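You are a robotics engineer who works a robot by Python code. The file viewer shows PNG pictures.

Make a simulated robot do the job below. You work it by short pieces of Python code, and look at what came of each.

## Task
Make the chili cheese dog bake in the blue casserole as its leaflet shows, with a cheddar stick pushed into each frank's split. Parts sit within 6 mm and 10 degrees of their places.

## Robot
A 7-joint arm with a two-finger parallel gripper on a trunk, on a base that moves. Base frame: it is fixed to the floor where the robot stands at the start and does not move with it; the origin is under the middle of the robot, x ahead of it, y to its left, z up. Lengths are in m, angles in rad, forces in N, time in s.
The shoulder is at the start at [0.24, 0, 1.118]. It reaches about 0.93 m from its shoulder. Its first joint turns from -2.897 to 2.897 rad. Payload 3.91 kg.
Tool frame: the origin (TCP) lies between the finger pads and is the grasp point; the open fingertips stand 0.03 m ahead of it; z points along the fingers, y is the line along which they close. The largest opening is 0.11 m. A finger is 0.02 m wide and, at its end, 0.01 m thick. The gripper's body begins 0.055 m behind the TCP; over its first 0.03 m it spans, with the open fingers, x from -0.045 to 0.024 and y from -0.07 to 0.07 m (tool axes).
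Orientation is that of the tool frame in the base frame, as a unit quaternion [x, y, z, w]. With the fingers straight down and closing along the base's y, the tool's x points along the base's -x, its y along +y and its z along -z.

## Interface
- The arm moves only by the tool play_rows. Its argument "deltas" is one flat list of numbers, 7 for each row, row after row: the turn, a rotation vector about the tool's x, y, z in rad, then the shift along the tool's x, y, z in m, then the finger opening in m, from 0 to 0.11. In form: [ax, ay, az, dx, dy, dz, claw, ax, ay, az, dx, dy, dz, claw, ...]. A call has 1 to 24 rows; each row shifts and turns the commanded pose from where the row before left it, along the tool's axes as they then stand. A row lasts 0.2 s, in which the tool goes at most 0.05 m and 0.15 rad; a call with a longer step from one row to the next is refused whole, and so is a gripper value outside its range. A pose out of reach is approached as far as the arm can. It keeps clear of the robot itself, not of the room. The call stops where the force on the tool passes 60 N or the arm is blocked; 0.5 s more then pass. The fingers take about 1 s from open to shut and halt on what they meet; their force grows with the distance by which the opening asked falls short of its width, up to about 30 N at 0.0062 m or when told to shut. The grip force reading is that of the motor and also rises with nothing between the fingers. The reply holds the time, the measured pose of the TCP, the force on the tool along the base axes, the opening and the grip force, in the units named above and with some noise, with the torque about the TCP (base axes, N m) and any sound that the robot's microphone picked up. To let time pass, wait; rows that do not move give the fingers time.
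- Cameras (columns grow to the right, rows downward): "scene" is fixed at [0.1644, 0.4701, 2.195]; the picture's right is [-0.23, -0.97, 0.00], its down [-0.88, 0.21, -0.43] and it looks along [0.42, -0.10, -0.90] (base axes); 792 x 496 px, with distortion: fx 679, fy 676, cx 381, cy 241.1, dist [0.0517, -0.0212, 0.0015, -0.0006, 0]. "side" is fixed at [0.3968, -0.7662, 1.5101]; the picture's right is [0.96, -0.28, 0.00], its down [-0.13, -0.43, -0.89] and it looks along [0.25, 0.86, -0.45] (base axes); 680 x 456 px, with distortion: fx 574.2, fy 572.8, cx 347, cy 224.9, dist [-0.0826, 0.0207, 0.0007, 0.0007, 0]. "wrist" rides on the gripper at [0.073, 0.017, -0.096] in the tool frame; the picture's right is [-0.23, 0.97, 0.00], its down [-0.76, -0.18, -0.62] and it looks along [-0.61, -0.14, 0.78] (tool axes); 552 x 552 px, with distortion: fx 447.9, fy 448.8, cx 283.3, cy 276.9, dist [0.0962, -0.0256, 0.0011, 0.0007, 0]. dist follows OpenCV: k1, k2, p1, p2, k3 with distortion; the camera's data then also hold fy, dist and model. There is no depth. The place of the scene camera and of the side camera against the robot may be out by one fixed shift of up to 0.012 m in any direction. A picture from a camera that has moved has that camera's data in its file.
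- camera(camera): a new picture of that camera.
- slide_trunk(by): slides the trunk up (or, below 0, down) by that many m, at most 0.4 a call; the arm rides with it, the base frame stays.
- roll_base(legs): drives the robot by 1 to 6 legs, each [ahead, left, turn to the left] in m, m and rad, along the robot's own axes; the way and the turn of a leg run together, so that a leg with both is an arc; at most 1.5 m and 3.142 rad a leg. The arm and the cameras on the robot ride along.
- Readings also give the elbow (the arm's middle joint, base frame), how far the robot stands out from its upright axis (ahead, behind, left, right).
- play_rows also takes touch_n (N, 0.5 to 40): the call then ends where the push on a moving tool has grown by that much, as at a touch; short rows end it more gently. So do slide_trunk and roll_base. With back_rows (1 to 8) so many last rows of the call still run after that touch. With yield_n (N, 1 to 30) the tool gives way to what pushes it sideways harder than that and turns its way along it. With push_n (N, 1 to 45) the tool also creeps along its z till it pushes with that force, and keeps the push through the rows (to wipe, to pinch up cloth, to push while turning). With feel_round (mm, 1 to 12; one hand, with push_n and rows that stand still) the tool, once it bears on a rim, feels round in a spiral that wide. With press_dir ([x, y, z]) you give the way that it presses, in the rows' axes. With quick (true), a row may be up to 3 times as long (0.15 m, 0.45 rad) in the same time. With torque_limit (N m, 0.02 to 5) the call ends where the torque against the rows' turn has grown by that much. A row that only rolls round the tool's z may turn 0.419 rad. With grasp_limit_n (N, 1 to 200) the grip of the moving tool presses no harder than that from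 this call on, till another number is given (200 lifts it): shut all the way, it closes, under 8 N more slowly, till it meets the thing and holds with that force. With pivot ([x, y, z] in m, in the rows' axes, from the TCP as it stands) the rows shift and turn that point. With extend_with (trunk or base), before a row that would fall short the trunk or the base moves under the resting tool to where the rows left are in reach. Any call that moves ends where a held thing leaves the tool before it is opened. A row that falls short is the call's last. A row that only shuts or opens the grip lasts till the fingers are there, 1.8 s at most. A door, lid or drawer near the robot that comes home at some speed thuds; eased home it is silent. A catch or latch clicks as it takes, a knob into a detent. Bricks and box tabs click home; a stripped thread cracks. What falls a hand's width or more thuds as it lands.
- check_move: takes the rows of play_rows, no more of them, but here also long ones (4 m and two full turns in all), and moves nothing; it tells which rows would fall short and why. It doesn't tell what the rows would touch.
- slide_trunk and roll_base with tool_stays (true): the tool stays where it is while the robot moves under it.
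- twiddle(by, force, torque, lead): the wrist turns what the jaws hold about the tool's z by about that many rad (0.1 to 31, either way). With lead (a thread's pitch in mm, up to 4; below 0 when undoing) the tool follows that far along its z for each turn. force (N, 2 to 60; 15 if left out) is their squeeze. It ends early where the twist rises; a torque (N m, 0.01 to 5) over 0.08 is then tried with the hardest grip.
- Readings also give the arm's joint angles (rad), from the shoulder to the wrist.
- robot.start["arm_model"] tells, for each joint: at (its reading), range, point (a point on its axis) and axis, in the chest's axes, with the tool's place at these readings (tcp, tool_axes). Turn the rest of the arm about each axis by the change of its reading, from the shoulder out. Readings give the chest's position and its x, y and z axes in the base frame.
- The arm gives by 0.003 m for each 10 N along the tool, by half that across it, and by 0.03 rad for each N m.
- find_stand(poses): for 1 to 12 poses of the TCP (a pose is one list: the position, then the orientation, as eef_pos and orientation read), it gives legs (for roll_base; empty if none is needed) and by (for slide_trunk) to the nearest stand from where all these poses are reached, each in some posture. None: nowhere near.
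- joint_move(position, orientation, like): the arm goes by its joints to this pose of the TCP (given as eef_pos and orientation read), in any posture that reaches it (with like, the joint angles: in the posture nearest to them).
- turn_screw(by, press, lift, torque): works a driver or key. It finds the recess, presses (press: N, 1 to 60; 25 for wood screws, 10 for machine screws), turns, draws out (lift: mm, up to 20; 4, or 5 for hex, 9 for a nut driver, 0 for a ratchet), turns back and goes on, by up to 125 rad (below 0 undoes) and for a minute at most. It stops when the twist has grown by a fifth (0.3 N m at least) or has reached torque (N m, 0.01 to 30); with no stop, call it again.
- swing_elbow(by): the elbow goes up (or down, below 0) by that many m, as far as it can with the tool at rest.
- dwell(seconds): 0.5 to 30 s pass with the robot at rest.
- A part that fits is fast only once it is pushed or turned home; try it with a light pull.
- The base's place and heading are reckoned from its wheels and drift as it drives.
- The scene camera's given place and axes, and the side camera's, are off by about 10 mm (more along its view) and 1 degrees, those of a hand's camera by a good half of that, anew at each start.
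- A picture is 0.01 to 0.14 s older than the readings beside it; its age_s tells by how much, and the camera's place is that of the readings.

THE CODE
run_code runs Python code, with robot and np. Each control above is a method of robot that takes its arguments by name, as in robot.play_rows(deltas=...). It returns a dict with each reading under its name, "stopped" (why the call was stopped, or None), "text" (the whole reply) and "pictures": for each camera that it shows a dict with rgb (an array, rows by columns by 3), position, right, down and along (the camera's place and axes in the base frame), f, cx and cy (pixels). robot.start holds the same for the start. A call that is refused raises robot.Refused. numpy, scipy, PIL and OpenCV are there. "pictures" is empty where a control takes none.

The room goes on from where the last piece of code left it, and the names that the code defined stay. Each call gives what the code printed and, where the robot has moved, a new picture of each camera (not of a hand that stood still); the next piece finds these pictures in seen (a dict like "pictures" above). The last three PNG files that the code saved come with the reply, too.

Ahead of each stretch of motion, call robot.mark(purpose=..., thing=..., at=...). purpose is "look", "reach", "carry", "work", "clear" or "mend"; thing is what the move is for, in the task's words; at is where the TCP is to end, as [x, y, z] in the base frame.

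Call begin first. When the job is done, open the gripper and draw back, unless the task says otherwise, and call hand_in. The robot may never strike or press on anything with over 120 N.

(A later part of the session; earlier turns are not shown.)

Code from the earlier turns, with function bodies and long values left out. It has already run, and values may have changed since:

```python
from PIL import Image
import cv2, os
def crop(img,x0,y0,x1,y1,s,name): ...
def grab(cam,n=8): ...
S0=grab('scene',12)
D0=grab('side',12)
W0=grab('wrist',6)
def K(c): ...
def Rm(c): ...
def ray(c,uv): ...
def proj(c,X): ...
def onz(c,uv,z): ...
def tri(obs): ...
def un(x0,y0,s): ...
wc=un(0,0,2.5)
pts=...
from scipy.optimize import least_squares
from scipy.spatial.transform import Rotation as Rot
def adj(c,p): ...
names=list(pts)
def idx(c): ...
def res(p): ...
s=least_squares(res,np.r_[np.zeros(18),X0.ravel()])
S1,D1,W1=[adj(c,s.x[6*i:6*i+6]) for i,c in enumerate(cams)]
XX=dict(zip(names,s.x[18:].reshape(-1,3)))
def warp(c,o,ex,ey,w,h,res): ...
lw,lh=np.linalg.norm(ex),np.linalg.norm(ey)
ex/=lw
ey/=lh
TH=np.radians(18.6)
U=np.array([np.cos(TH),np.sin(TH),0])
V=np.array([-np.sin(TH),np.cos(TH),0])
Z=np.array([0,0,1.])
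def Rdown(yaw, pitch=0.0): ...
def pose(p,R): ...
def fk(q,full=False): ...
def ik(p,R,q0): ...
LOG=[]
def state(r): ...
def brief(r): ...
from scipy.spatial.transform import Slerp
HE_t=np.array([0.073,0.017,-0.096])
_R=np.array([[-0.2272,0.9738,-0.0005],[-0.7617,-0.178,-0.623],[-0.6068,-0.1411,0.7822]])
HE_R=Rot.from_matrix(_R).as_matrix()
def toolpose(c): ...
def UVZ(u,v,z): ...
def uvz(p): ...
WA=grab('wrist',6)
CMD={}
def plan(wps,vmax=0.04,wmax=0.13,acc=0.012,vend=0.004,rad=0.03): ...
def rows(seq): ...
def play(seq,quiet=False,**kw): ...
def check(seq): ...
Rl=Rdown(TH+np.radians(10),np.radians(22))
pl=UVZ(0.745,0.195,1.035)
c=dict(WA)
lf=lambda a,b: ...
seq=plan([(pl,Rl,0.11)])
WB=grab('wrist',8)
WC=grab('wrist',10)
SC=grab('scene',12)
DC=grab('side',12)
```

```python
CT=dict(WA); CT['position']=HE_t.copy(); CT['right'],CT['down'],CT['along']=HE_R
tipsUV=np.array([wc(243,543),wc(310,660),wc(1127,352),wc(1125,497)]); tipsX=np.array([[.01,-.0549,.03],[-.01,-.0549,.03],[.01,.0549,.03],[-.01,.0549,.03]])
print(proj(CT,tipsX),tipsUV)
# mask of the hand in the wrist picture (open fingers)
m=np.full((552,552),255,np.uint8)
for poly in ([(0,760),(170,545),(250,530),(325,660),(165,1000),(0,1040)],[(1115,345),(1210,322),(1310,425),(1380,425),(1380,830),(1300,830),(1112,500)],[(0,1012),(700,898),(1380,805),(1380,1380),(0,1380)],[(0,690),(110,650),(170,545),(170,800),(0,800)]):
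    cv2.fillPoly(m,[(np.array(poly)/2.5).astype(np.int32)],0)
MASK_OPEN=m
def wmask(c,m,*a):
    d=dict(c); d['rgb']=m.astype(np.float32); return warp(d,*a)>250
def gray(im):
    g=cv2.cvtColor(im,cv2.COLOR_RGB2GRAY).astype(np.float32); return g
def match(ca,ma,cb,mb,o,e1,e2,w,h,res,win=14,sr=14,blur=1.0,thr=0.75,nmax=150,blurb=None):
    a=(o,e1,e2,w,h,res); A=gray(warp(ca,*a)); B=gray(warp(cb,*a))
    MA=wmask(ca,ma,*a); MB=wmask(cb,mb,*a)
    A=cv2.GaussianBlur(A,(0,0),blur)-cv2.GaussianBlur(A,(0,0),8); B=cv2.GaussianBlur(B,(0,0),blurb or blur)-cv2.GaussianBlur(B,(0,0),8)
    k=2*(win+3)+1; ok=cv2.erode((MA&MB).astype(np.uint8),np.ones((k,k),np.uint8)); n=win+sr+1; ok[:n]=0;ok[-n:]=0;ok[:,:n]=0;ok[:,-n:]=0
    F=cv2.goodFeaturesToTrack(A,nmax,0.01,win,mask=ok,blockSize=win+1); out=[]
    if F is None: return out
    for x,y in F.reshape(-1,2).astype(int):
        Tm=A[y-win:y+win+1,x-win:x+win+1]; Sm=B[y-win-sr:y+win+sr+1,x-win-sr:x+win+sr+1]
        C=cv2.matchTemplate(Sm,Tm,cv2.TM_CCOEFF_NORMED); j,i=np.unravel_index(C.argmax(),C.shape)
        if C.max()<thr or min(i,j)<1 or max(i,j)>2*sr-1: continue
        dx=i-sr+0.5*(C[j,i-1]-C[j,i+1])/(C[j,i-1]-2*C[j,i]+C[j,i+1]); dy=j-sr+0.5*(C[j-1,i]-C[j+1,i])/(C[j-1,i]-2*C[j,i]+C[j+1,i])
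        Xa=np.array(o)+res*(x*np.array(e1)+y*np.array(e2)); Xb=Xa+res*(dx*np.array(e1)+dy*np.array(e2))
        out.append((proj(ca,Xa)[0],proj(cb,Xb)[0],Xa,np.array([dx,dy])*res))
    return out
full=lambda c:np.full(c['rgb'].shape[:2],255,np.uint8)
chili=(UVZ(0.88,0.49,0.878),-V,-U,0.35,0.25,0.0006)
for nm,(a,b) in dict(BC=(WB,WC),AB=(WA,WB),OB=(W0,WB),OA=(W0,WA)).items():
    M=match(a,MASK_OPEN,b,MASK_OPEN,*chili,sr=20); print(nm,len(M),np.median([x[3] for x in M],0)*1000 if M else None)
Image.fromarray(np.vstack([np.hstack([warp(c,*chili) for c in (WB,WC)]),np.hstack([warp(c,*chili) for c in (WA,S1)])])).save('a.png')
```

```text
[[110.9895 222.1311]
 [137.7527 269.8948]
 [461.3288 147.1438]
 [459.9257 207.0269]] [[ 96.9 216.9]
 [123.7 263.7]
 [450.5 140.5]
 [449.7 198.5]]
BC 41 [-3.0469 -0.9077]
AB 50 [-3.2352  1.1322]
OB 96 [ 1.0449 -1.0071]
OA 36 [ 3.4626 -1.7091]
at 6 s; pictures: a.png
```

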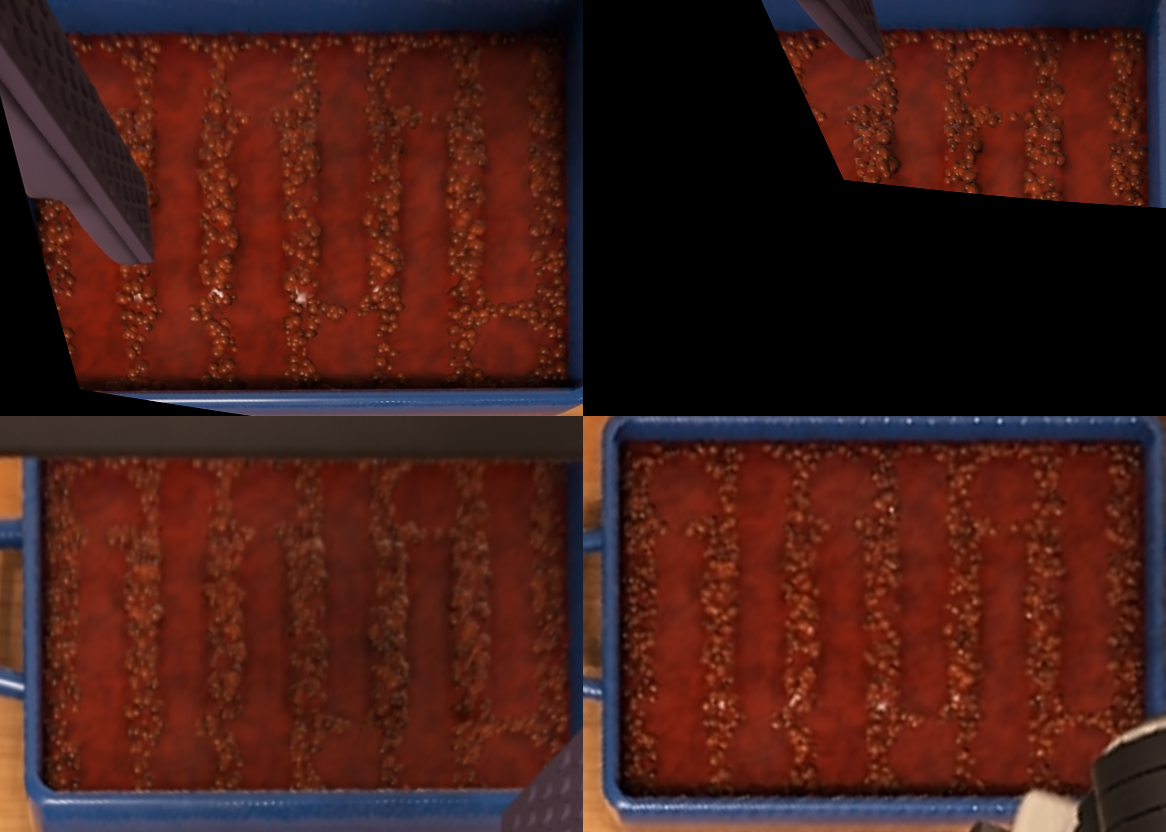

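```python
VIEWS={'S':S0,'D':D0,'W0':W0,'WA':WA,'WB':WB,'WC':WC}
def camadj(name,p,c=None):
    c=VIEWS[name] if c is None else c
    if name[0]=='S': return adj(c,p[0:6])
    if name[0]=='D': return adj(c,p[6:12])
    tp,tR=toolpose(c)
    if name=='W0':
        Q=Rot.from_euler('z',p[20]).as_matrix(); tp=Q@tp+np.r_[p[18:20],0]; tR=Q@tR
    if name in JIT:
        j=p[NP0+6*JIT.index(name):][:6]; tp=tp+j[:3]; tR=Rot.from_rotvec(j[3:]).as_matrix()@tR
    d=dict(c); d['position']=tp+tR@(HE_t+p[12:15]); d['right'],d['down'],d['along']=HE_R@Rot.from_rotvec(p[15:18]).as_matrix().T@tR.T
    return d
def camtool(p):
    d=dict(WA); d['position']=HE_t+p[12:15]; d['right'],d['down'],d['along']=HE_R@Rot.from_rotvec(p[15:18]).as_matrix().T; return d
NP0=24; JIT=[]   # 21 table z, 22 chili z, 23 spare
PAR=np.r_[s.x[:12],np.zeros(9),0.85,0.88,0.]
PAIRS=[]
def addpairs(a,b,plane,kind,ma=None,mb=None,ia=None,ib=None,**kw):
    ca,cb=camadj(a,PAR,ia),camadj(b,PAR,ib)
    ma=ma if ma is not None else (MASK_OPEN if a[0]=='W' else full(ca)); mb=mb if mb is not None else (MASK_OPEN if b[0]=='W' else full(cb))
    M=match(ca,ma,cb,mb,*plane,**kw)
    if len(M)<3: print(a,b,kind,'few',len(M)); return
    d=np.array([x[3] for x in M]); med=np.median(d,0); keep=np.linalg.norm(d-med,axis=1)<kw.get('sr',14)*plane[5]*0.4
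    PAIRS.append((a,b,kind,np.array([x[0] for x in M])[keep],np.array([x[1] for x in M])[keep])); print(a,b,kind,keep.sum(),med*1000)
chili=(UVZ(0.875,0.485,0.878),-V,-U,0.34,0.24,0.0006)
for a,b in [('WB','WC'),('WA','WB'),('W0','WB'),('W0','WA')]: addpairs(a,b,chili,'chili',sr=20)
for a,b in [('S','WB'),('S','WA'),('S','W0'),('S','WC')]: addpairs(a,b,chili,'chili',sr=20,blur=1.5,blurb=2.2,thr=0.65)
leaf=(lf(0,0),ex,ey,lw,lh,0.0006)
for a,b in [('WB','WC'),('S','WC'),('D','WC'),('S','D')]: addpairs(a,b,leaf,'free',sr=20,blur=1.5,blurb=2.0)
floor=(UVZ(0.9,1.0,0.0),-V,-U,1.5,0.8,0.002)
for a,b in [('W0','WA'),('S','WA'),('S','W0')]: addpairs(a,b,floor,'floor',sr=20,thr=0.7)
tab=(UVZ(0.68,0.55,0.85),-V,-U,0.8,0.16,0.0006)
addpairs('W0','WA',tab,'table',sr=20)
MAN=[(a,b) for a,b in []]
def raymid(ca,ua,cb,ub):
    da,db_=ray(ca,ua),ray(cb,ub); w=ca['position']-cb['position']; b=(da*db_).sum(1); d=da@w; e=db_@w; den=1-b*b
    ta=(b*e-d)/den; tb=(e-b*d)/den; n=np.cross(da,db_); n/=np.linalg.norm(n,axis=1)[:,None]
    return ca['position']+da*ta[:,None],cb['position']+db_*tb[:,None],(n@w),np.abs(ta),np.abs(tb),np.sqrt(den)
def bares(p,rep=False):
    r=[]; C={k:camadj(k,p) for k in VIEWS}
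    for a,b,kind,ua,ub in PAIRS:
        A,B,gap,ta,tb,sn=raymid(C[a],ua,C[b],ub); sig=0.4*np.hypot(ta/C[a]['f'],tb/C[b]['f']); r.append(gap/sig); z=(A[:,2]+B[:,2])/2
        if kind=='chili': r.append((z-p[22])/np.hypot(sig/sn,0.002))
        if kind=='table': r.append((z-p[21])/(sig/sn))
        if kind=='floor': r.append(z/(sig/sn))
        if rep: print(a,b,kind,len(gap),'gap',np.round(np.median(gap)*1e3,2),np.round(np.std(gap)*1e3,2),'z',np.round(np.median(z),4))
    e=(proj(camtool(p),tipsX)-tipsUV); r.append(e.ravel()/1.0)
    if rep: print(e)
    r+= [p[0:3]/0.01,p[3:6]/0.015,p[6:9]/0.01,p[9:12]/0.015,p[12:15]/0.004,p[15:18]/0.008,p[18:20]/0.003,p[20:21]/0.005,p[23:24]/0.001]
    for i in range(len(JIT)): j=p[NP0+6*i:][:6]; r+=[j[:3]/0.0003,j[3:]/0.0005]
    return np.concatenate(r)
PAIRS.append(('S','D','free',np.array([pts[k][0][1] for k in names if k not in('pNL','dNR')]),np.array([pts[k][1][1] for k in names if k not in('pNL','dNR')])))
sol=least_squares(bares,PAR,loss='soft_l1',x_scale=0.01); PAR=sol.x; print(sol.cost,PAR); _=bares(PAR,True)
```

```text
WB WC chili 40 [-3.0692 -0.8826]
WA WB chili 47 [-3.4901  0.747 ]
W0 WB chili 78 [ 1.0548 -1.0481]
W0 WA chili 30 [ 3.551  -1.7599]
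S WB chili 133 [1.4269 4.1789]
S WA chili 78 [4.1762 3.2871]
S W0 chili 69 [1.2885 5.1898]
S WC chili 33 [-0.9386  2.6835]
WB WC free 8 [-2.0171 -2.0145]
S WC free 61 [-0.558  -0.0036]
D WC free 66 [-0.4704  0.4442]
S D free 142 [-0.7473 -0.7449]
W0 WA floor 29 [ 2.3951 -1.502 ]
S WA floor 9 [ 2.1639 12.954 ]
S W0 floor 0 [-0.9726 -5.9999]
W0 WA table 19 [ 2.7978 -0.7303]
Traceback (most recent call last):
  File "code12", line 54, in <module>
    sol=least_squares(bares,PAR,loss='soft_l1',x_scale=0.01); PAR=sol.x; print(sol.cost,PAR); _=bares(PAR,True)
  File "code12", line 43, in bares
    A,B,gap,ta,tb,sn=raymid(C[a],ua,C[b],ub); sig=0.4*np.hypot(ta/C[a]['f'],tb/C[b]['f']); r.append(gap/sig); z=(A[:,2]+B[:,2])/2
                     ~~~~~~^^^^^^^^^^^^^^^^^
  File "code12", line 37, in raymid
    da,db_=ray(ca,ua),ray(cb,ub); w=ca['position']-cb['position']; b=(da*db_).sum(1); d=da@w; e=db_@w; den=1-b*b
           ~~~^^^^^^^
  File "code2", line 11, in ray
    p=cv2.undistortPoints(np.array(uv,float).reshape(-1,1,2),K(c),np.array(c['dist'],float)).reshape(-1,2)
      ~~~~~~~~~~~~~~~~~~~^^^^^^^^^^^^^^^^^^^^^^^^^^^^^^^^^^^^^^^^^^^^^^^^^^^^^^^^^^^^^^^^^^^
cv2.error: OpenCV(4.12.0) /io/opencv/modules/calib3d/src/undistort.dispatch.cpp:347: error: (-215:Assertion failed) CV_IS_MAT(_src) && CV_IS_MAT(_dst) && (_src->rows == 1 || _src->cols == 1) && (_dst->rows == 1 || _dst->cols == 1) && _src->cols + _src->rows - 1 == _dst->rows + _dst->cols - 1 && (CV_MAT_TYPE(_src->type) == CV_32FC2 || CV_MAT_TYPE(_src->type) == CV_64FC2) && (CV_MAT_TYPE(_dst->type) == CV_32FC2 || CV_MAT_TYPE(_dst->type) == CV_64FC2) in function 'cvUndistortPointsInternal'
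at 6 s; pictures: none, as the robot has not moved
```

```python
PAIRS=[x for x in PAIRS if len(x[3])>2]
sol=least_squares(bares,PAR,loss='soft_l1',x_scale=0.01); PAR=sol.x; print(sol.cost,PAR); _=bares(PAR,True)
print('sd',np.sqrt(np.diag(np.linalg.inv(sol.jac.T@sol.jac))))
```

```text
243.32454352232284 [ 0.0043  0.0001 -0.0153 -0.0111  0.0103 -0.0119  0.0084  0.0033 -0.0043 -0.0042 -0.0095  0.0059 -0.0012  0.0025 -0.0017 -0.0007 -0.0053 -0.0021
  0.0012 -0.0012  0.0034  0.8574  0.8892  0.    ]
WB WC chili 40 gap -0.06 0.18 z 0.8872
WA WB chili 47 gap -0.02 0.29 z 0.8897
W0 WB chili 78 gap -0.04 0.16 z 0.8888
W0 WA chili 30 gap 0.12 0.72 z 0.8891
S WB chili 133 gap 0.1 0.28 z 0.8888
S WA chili 78 gap -0.11 0.31 z 0.8889
S W0 chili 69 gap 0.04 0.21 z 0.8881
S WC chili 33 gap -0.2 0.33 z 0.8882
WB WC free 8 gap -0.87 0.4 z 0.8962
S WC free 61 gap -0.13 0.38 z 0.9174
D WC free 66 gap 0.03 0.64 z 0.9195
S D free 142 gap -0.02 0.27 z 1.0055
W0 WA floor 29 gap 0.02 0.64 z 0.004
S WA floor 9 gap -0.74 2.95 z -0.002
W0 WA table 19 gap -0.01 0.45 z 0.8573
S D free 21 gap 0.28 0.74 z 0.8792
[[ 4.9764 -1.4871]
 [ 5.6231 -0.2778]
 [-1.1748  0.3397]
 [-0.9993  2.2459]]
sd [0.0014 0.0017 0.0015 0.0013 0.0012 0.0009 0.0035 0.0038 0.0056 0.0038 0.0035 0.0022 0.0003 0.0004 0.0004 0.0009 0.0008 0.0007 0.0005 0.0005 0.0007
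 0.0008 0.0005 0.001 ]
at 6 s; pictures: none, as the robot has not moved
```

```python
from PIL import ImageDraw
def planv(c,u1,v1,du,dv,z,res,grid=0.01,marks=(),lines=(),gain=1.0):
    im=warp(c,UVZ(u1,v1,z),-V,-U,dv,du,res)
    if gain!=1: im=(255*(im/255.)**(1/gain)).astype(np.uint8)
    I=Image.fromarray(im); d=ImageDraw.Draw(I)
    f=lambda u,v:((v1-v)/res,(u1-u)/res)
    if grid:
        for u in np.arange(np.ceil((u1-du)/grid),u1/grid)*grid:
            x,y=f(u,v1); d.line([(0,y),(10,y)],fill=(0,255,255)); d.text((12,y-5),'%.0f'%(u*1000),fill=(0,255,255))
        for v in np.arange(np.ceil((v1-dv)/grid),v1/grid)*grid:
            x,y=f(u1,v); d.line([(x,0),(x,10)],fill=(0,255,255)); d.text((x-8,12),'%.0f'%(v*1000),fill=(0,255,255))
    for u,v in marks:
        x,y=f(u,v); d.line([(x-5,y),(x+5,y)],fill=(0,255,0)); d.line([(x,y-5),(x,y+5)],fill=(0,255,0))
    for L in lines: d.line([f(*q[:2]) for q in L],fill=(0,255,0))
    return I
def hcat(L):
    I=Image.new('RGB',(sum(i.width for i in L),max(i.height for i in L))); x=0
    for i in L: I.paste(i,(x,0)); x+=i.width
    return I
def vcat(L):
    I=Image.new('RGB',(max(i.width for i in L),sum(i.height for i in L))); y=0
    for i in L: I.paste(i,(0,y)); y+=i.height
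    return I
cS=lambda c:camadj('S',PAR,c); cD=lambda c:camadj('D',PAR,c); cW=lambda c:camadj('Wx',PAR,c)
hcat([planv(c,0.80,0.10,0.25,0.36,0.886,0.0005,0.02) for c in (cS(SC),camadj('W0',PAR))]).save('a.png')
planv(cD(DC),0.80,0.10,0.25,0.36,0.886,0.0005,0.02).save('b.png')
vcat([hcat([planv(c,0.89,0.50,0.27,0.38,0.908,0.0005,0.02) for c in L]) for L in [(cS(SC),cW(WB)),(cW(WA),cD(D0))]]).save('c.png')
```

```text
at 6 s; pictures: a.png, b.png, c.png
```

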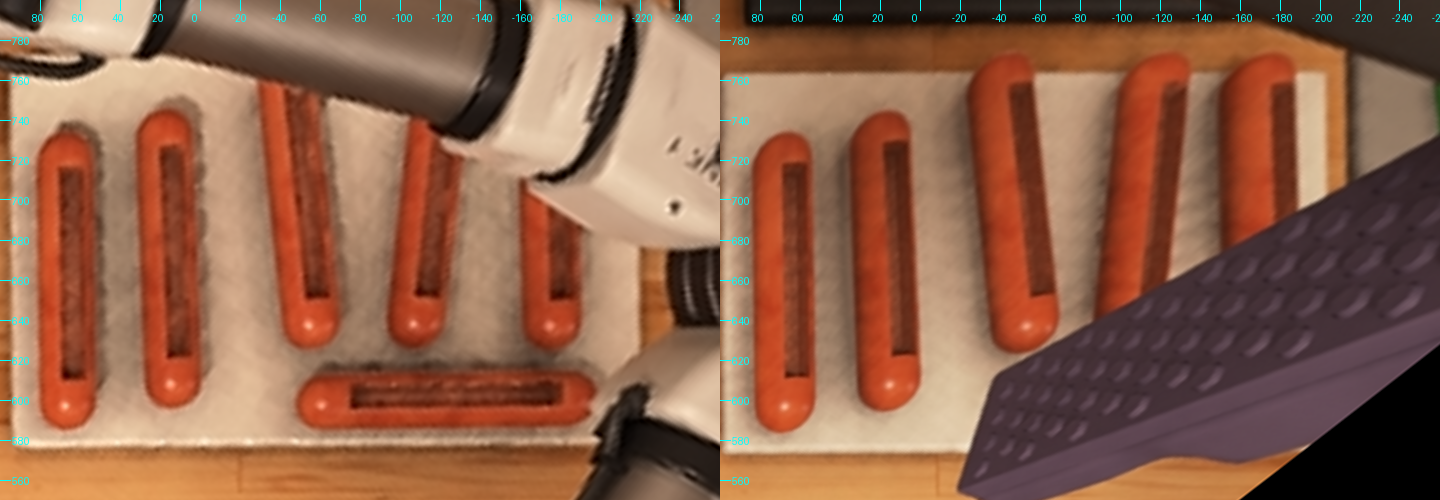

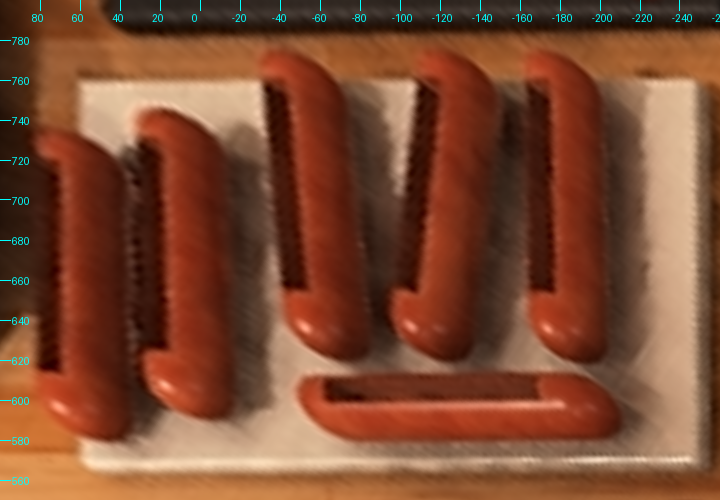

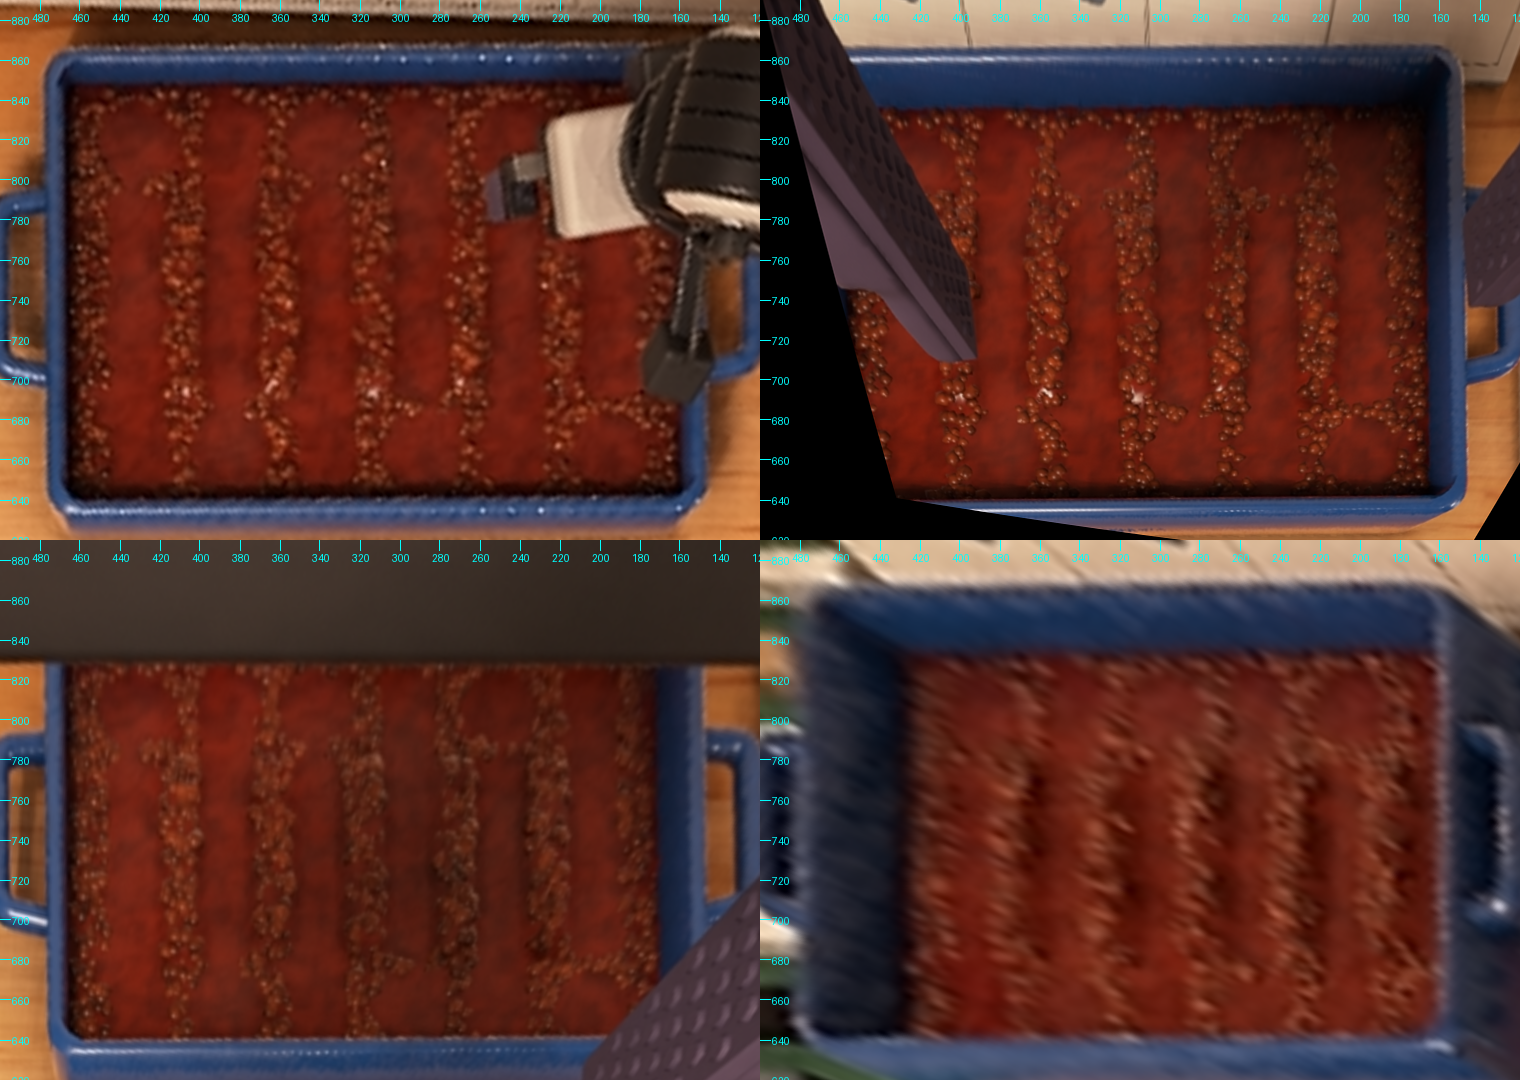

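```python
def mk(purpose,thing,p): robot.mark(purpose=purpose,thing=thing,at=[round(float(x),4) for x in p])
mk('reach','frank',UVZ(0.661,0.0655,0.90))
r=play(plan([(UVZ(0.648,0.0655,0.965),Rdown(TH+0.008),0.042)]))
WD=grab('wrist',8)
crop(WD['rgb'].clip(0,255),0,0,552,420,2.5,'a.png')
planv(cW(WD),0.80,0.13,0.25,0.25,0.886,0.00025,0.01).save('b.png')
```

```text
t 9.1 stop None p [0.592  0.2714 0.9663] uv [0.6476 0.0684] yaw 19.34 z [-0.0026  0.0036 -1.    ] F [0.4, -0.1, -0.5] T [0.0, 0.02, 0.0] g 0.042 0.1 q [1.063, 1.616, -1.417, 2.285, -1.435, 1.655, -1.925]
   ["joints allow a turn about the tool's z of: [5.061, -1.047]"]
   cam-tool uvz [0.6486 0.0662 0.9643] err mm [ 0.6  0.7 -0.7] deg [0.05 0.01 0.17]
at 9 s; pictures: scene, wrist, side, a.png, b.png
```

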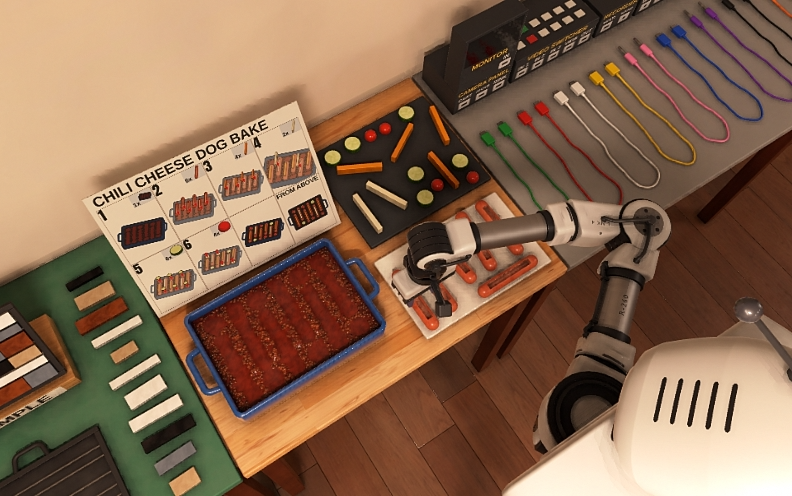

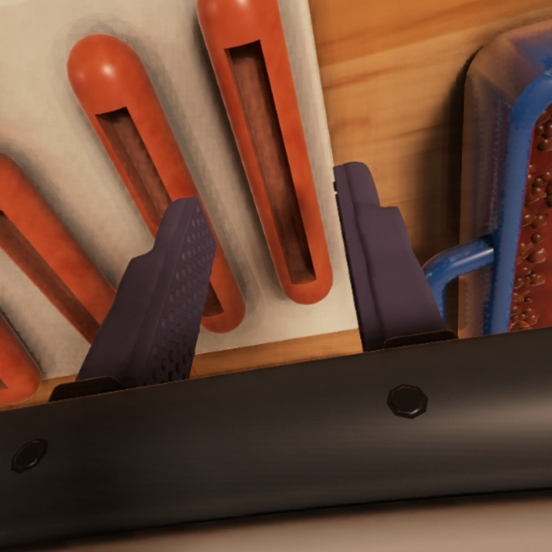

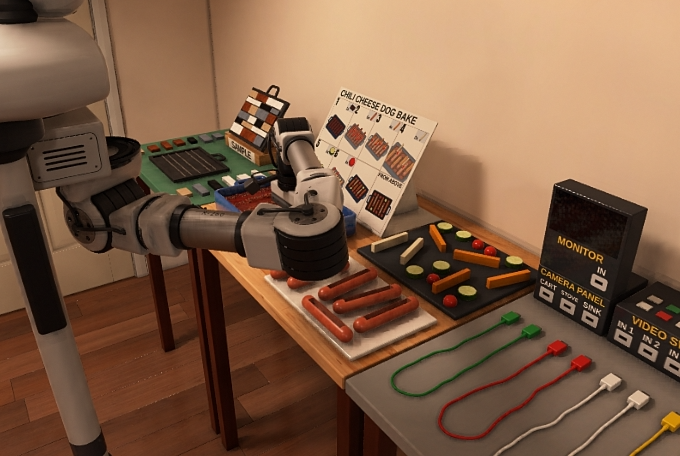

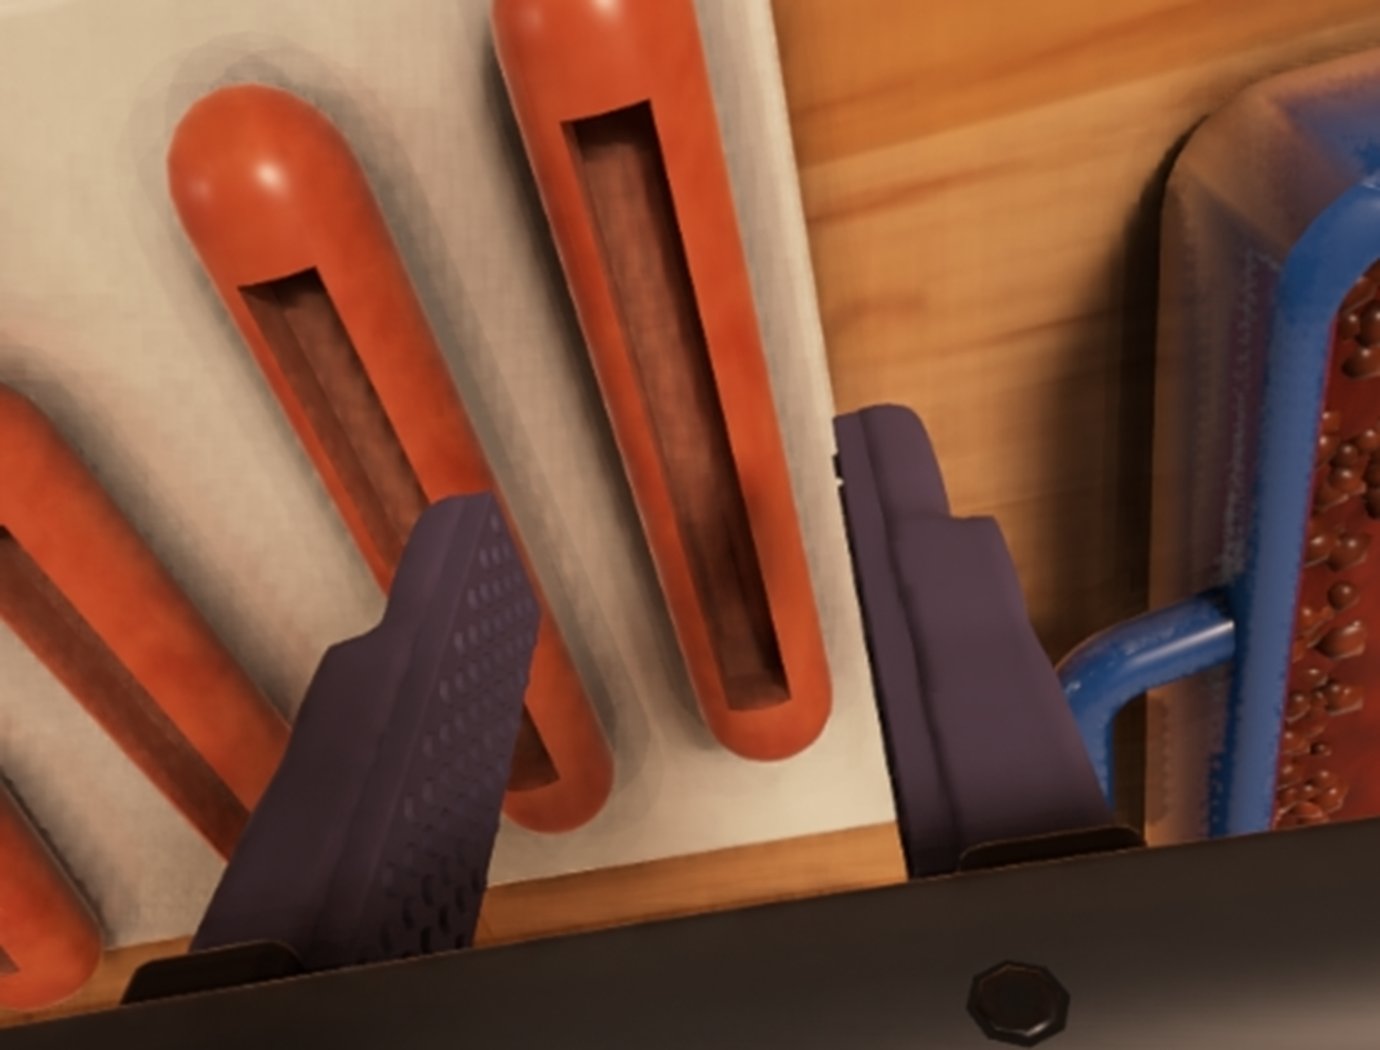

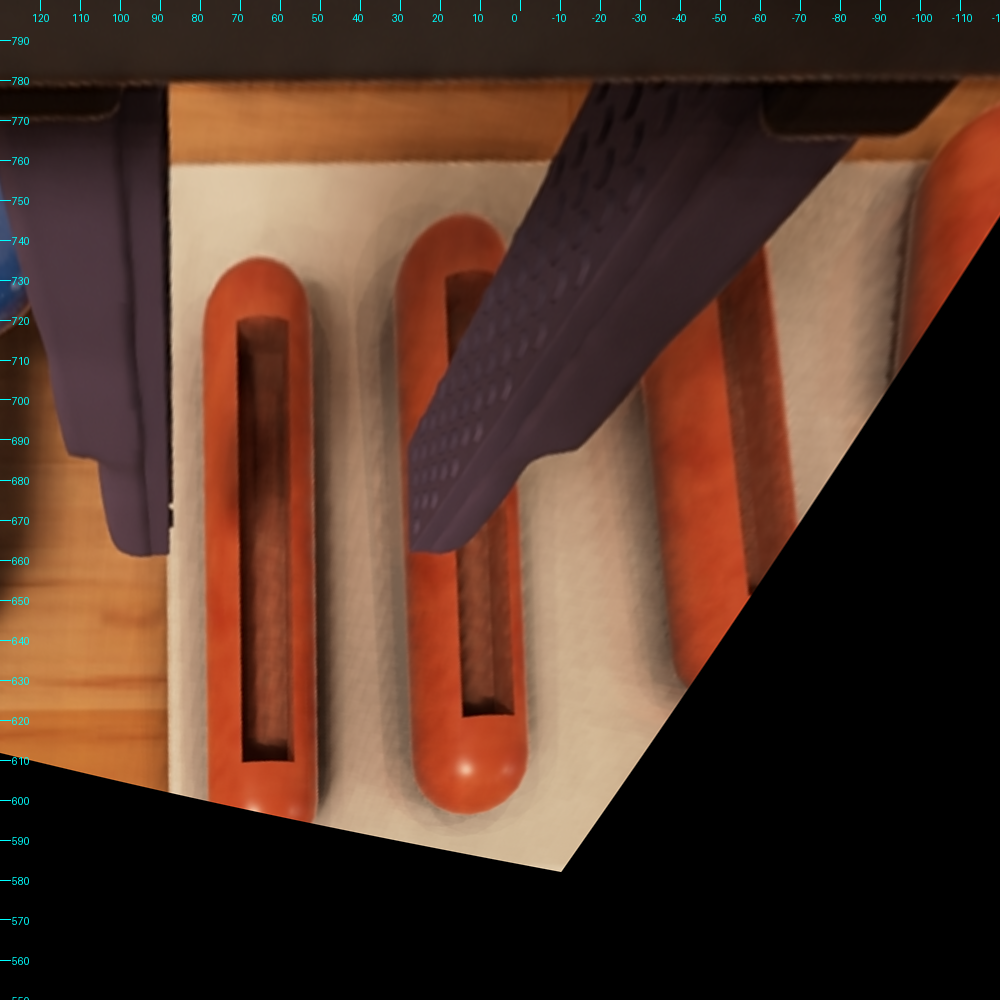

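```python
from scipy.ndimage import map_coordinates
def fproj(c,X):
    Y=(np.asarray(X)-c['position'])@Rm(c).T; x=Y[...,0]/Y[...,2]; y=Y[...,1]/Y[...,2]; k1,k2,p1,p2,k3=c['dist']; r2=x*x+y*y; f=1+k1*r2+k2*r2*r2
    return np.stack([(x*f+2*p1*x*y+p2*(r2+2*x*x))*c['f']+c['cx'],(y*f+p1*(r2+2*y*y)+2*p2*x*y)*c['fy']+c['cy']],-1)
def handmask(c,grow=4):
    """255 where the scene is seen; the hand is purple or dark grey and joined to the picture's lower edge"""
    im=cv2.GaussianBlur(np.asarray(c['rgb'],np.float32),(0,0),0.8); R,G,B=im[...,0],im[...,1],im[...,2]
    h=((B>G*1.0)&(R>B*0.85)&(R<B*1.7)&(R<135)).astype(np.uint8)
    cv2.fillPoly(h,[np.array([(0,405),(280,359),(552,322),(552,552),(0,552)],np.int32)],1)
    h=cv2.morphologyEx(h,cv2.MORPH_CLOSE,np.ones((5,5),np.uint8)); n,lab=cv2.connectedComponents(h); h=(lab==lab[540,276]).astype(np.uint8)
    return ((1-cv2.dilate(h,np.ones((2*grow+1,2*grow+1),np.uint8)))*255).astype(np.uint8)
def findedges(c,m,P,N,sr,thr=5):
    """P edge points, N small 3D offsets across the edge; returns idx, found pixel, pixel normal"""
    a=fproj(c,P[0]); t=fproj(c,P[0]+P[1]*1e-3)-a; t/=np.linalg.norm(t,axis=1)[:,None]; n=np.c_[-t[:,1],t[:,0]]
    s=np.arange(-sr-1,sr+1.01,0.25); H,W=c['rgb'].shape[:2]; prof=0
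    for k in (-1,0,1):
        Q=a[:,None]+s[None,:,None]*n[:,None]+k*t[:,None]
        prof=prof+np.stack([map_coordinates(np.asarray(c['rgb'],np.float32)[...,j],[Q[...,1],Q[...,0]],order=1) for j in range(3)],-1)/3
    g=np.linalg.norm(prof[:,6:]-prof[:,:-6],axis=2)/1.5; ss=s[3:-3]
    j=(g*np.exp(-0.5*(ss/(1.2*sr))**2)).argmax(1); ok=(j>1)&(j<len(ss)-2); j=np.clip(j,2,len(ss)-3); i=np.arange(len(a))
    w=np.stack([g[i,j+k] for k in(-2,-1,0,1,2)],1); off=ss[j]+0.25*np.clip((w[:,4]-w[:,0])/(2*(2*w[:,2]-w[:,0]-w[:,4])+1e-6)*2,-2,2)
    q=a+off[:,None]*n; ok&=(g[i,j]>thr)&(a[:,0]>3)&(a[:,1]>3)&(a[:,0]<W-4)&(a[:,1]<H-4)
    if m is not None: ok&=m[np.clip(q[:,1],0,H-1).astype(int),np.clip(q[:,0],0,W-1).astype(int)]>0
    return ok,q,n
def fit(model,x0,views,prior=None,srs=(6,4,2.5,2),rep=True):
    x=np.array(x0,float)
    for sr in srs:
        E=[findedges(c,m,model(x,c),None,sr*(1 if c['f']<500 else 0.5)+0.5) for c,m in views]
        def f(y):
            r=[(((fproj(c,model(y,c)[0])-q)*n).sum(1))[ok]/0.4 for (c,m),(ok,q,n) in zip(views,E)]
            if prior is not None: r.append((y-np.array(x0))/np.array(prior))
            return np.concatenate(r)
        so=least_squares(f,x,loss='cauchy',x_scale=0.001); x=so.x
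    if rep: print('n',[int(e[0].sum()) for e in E],'med px',round(float(np.median(np.abs(so.fun)))*0.4,2))
    fit.E=E; return x
def overlay(c,Ps,s=3,pad=25,box=None):
    a=np.vstack([fproj(c,P) for P in Ps]); H,W=c['rgb'].shape[:2]
    x0,y0,x1,y1=box or (int(max(a[:,0].min()-pad,0)),int(max(a[:,1].min()-pad,0)),int(min(a[:,0].max()+pad,W)),int(min(a[:,1].max()+pad,H)))
    I=Image.fromarray(np.asarray(c['rgb']).clip(0,255).astype(np.uint8)[y0:y1,x0:x1]).resize((int((x1-x0)*s),int((y1-y0)*s)),Image.BICUBIC); d=ImageDraw.Draw(I)
    for u,v in a: X,Y=(u-x0+.5)*s-.5,(v-y0+.5)*s-.5; d.ellipse([X-1,Y-1,X+1,Y+1],fill=(0,255,255))
    return I
def axes(yaw,pitch=0,roll=0): return (Rot.from_euler('z',TH+yaw)*Rot.from_euler('y',pitch)*Rot.from_euler('x',roll)).as_matrix()
def frank_model(x,c):
    # u v z yaw roll pitch | r, half length to cap centre, split half length, split half width
    u,v,z,yaw,roll,pit,r,hl,sl_,sw=x; o=UVZ(u,v,z); A=axes(yaw,pit,roll); a,b,w=A.T; P=[];T=[]; h=np.sqrt(max(r*r-sw*sw,1e-8))
    for sg in(-1,1):
        for t in np.linspace(-.94,.94,24): P.append(o+a*t*sl_+b*sg*sw+w*h); T.append(a)
        for t in np.linspace(-.7,.7,7): P.append(o+a*sg*sl_+b*t*sw+w*np.sqrt(max(r*r-(t*sw)**2,1e-8))); T.append(b)
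    e=c['position']-o; e=e-a*(e@a); D=np.linalg.norm(e); e/=D; k=np.cross(a,e); cs=r/D
    for sg in(-1,1):
        n=e*cs+sg*k*np.sqrt(1-cs*cs)
        for t in np.linspace(-1,1,22): P.append(o+a*t*hl+n*r); T.append(a)
        ce=o+a*sg*hl; e2=c['position']-ce; D2=np.linalg.norm(e2); e2/=D2; f1=sg*a-e2*(sg*a@e2); f1/=np.linalg.norm(f1); f2=np.cross(e2,f1); c2=r/D2
        for ph in np.linspace(-1.2,1.2,13): P.append(ce+r*(e2*c2+np.sqrt(1-c2*c2)*(f1*np.cos(ph)+f2*np.sin(ph)))); T.append(-f1*np.sin(ph)+f2*np.cos(ph))
    return np.array(P),np.array(T)
vs=[(cW(WD),handmask(WD)),(camadj('W0',PAR),MASK_OPEN),(cS(SC),None),(cD(DC),None)]
for x0 in ([0.662,0.0645,0.878,0.012,0,0,0.0135,0.0615,0.054,0.0063],[0.673,0.015,0.878,0.027,0,0,0.0135,0.0615,0.054,0.0063]):
    x=fit(frank_model,x0,vs,prior=[.01,.01,.01,.1,.1,.02,.002,.003,.003,.002]); print(x)
    hcat([overlay(c,[frank_model(x,c)[0]],s=k,pad=p) for (c,m),k,p in zip(vs,(2.5,4,6,5),(15,8,6,6))]).save('a.png' if x0[0]<0.67 else 'b.png')
Image.fromarray(vs[0][1]).save('c.png')
```

```text
n [119, 132, 105, 98] med px 0.34
[ 0.6619  0.0644  0.8788  0.0152 -0.0124 -0.0153  0.0142  0.0603  0.0529  0.0063]
n [72, 132, 117, 126] med px 0.25
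[0.6715 0.0142 0.8811 0.0387 0.0092 0.0073 0.0142 0.0603 0.0528 0.0068]
at 9 s; pictures: a.png, b.png, c.png
```

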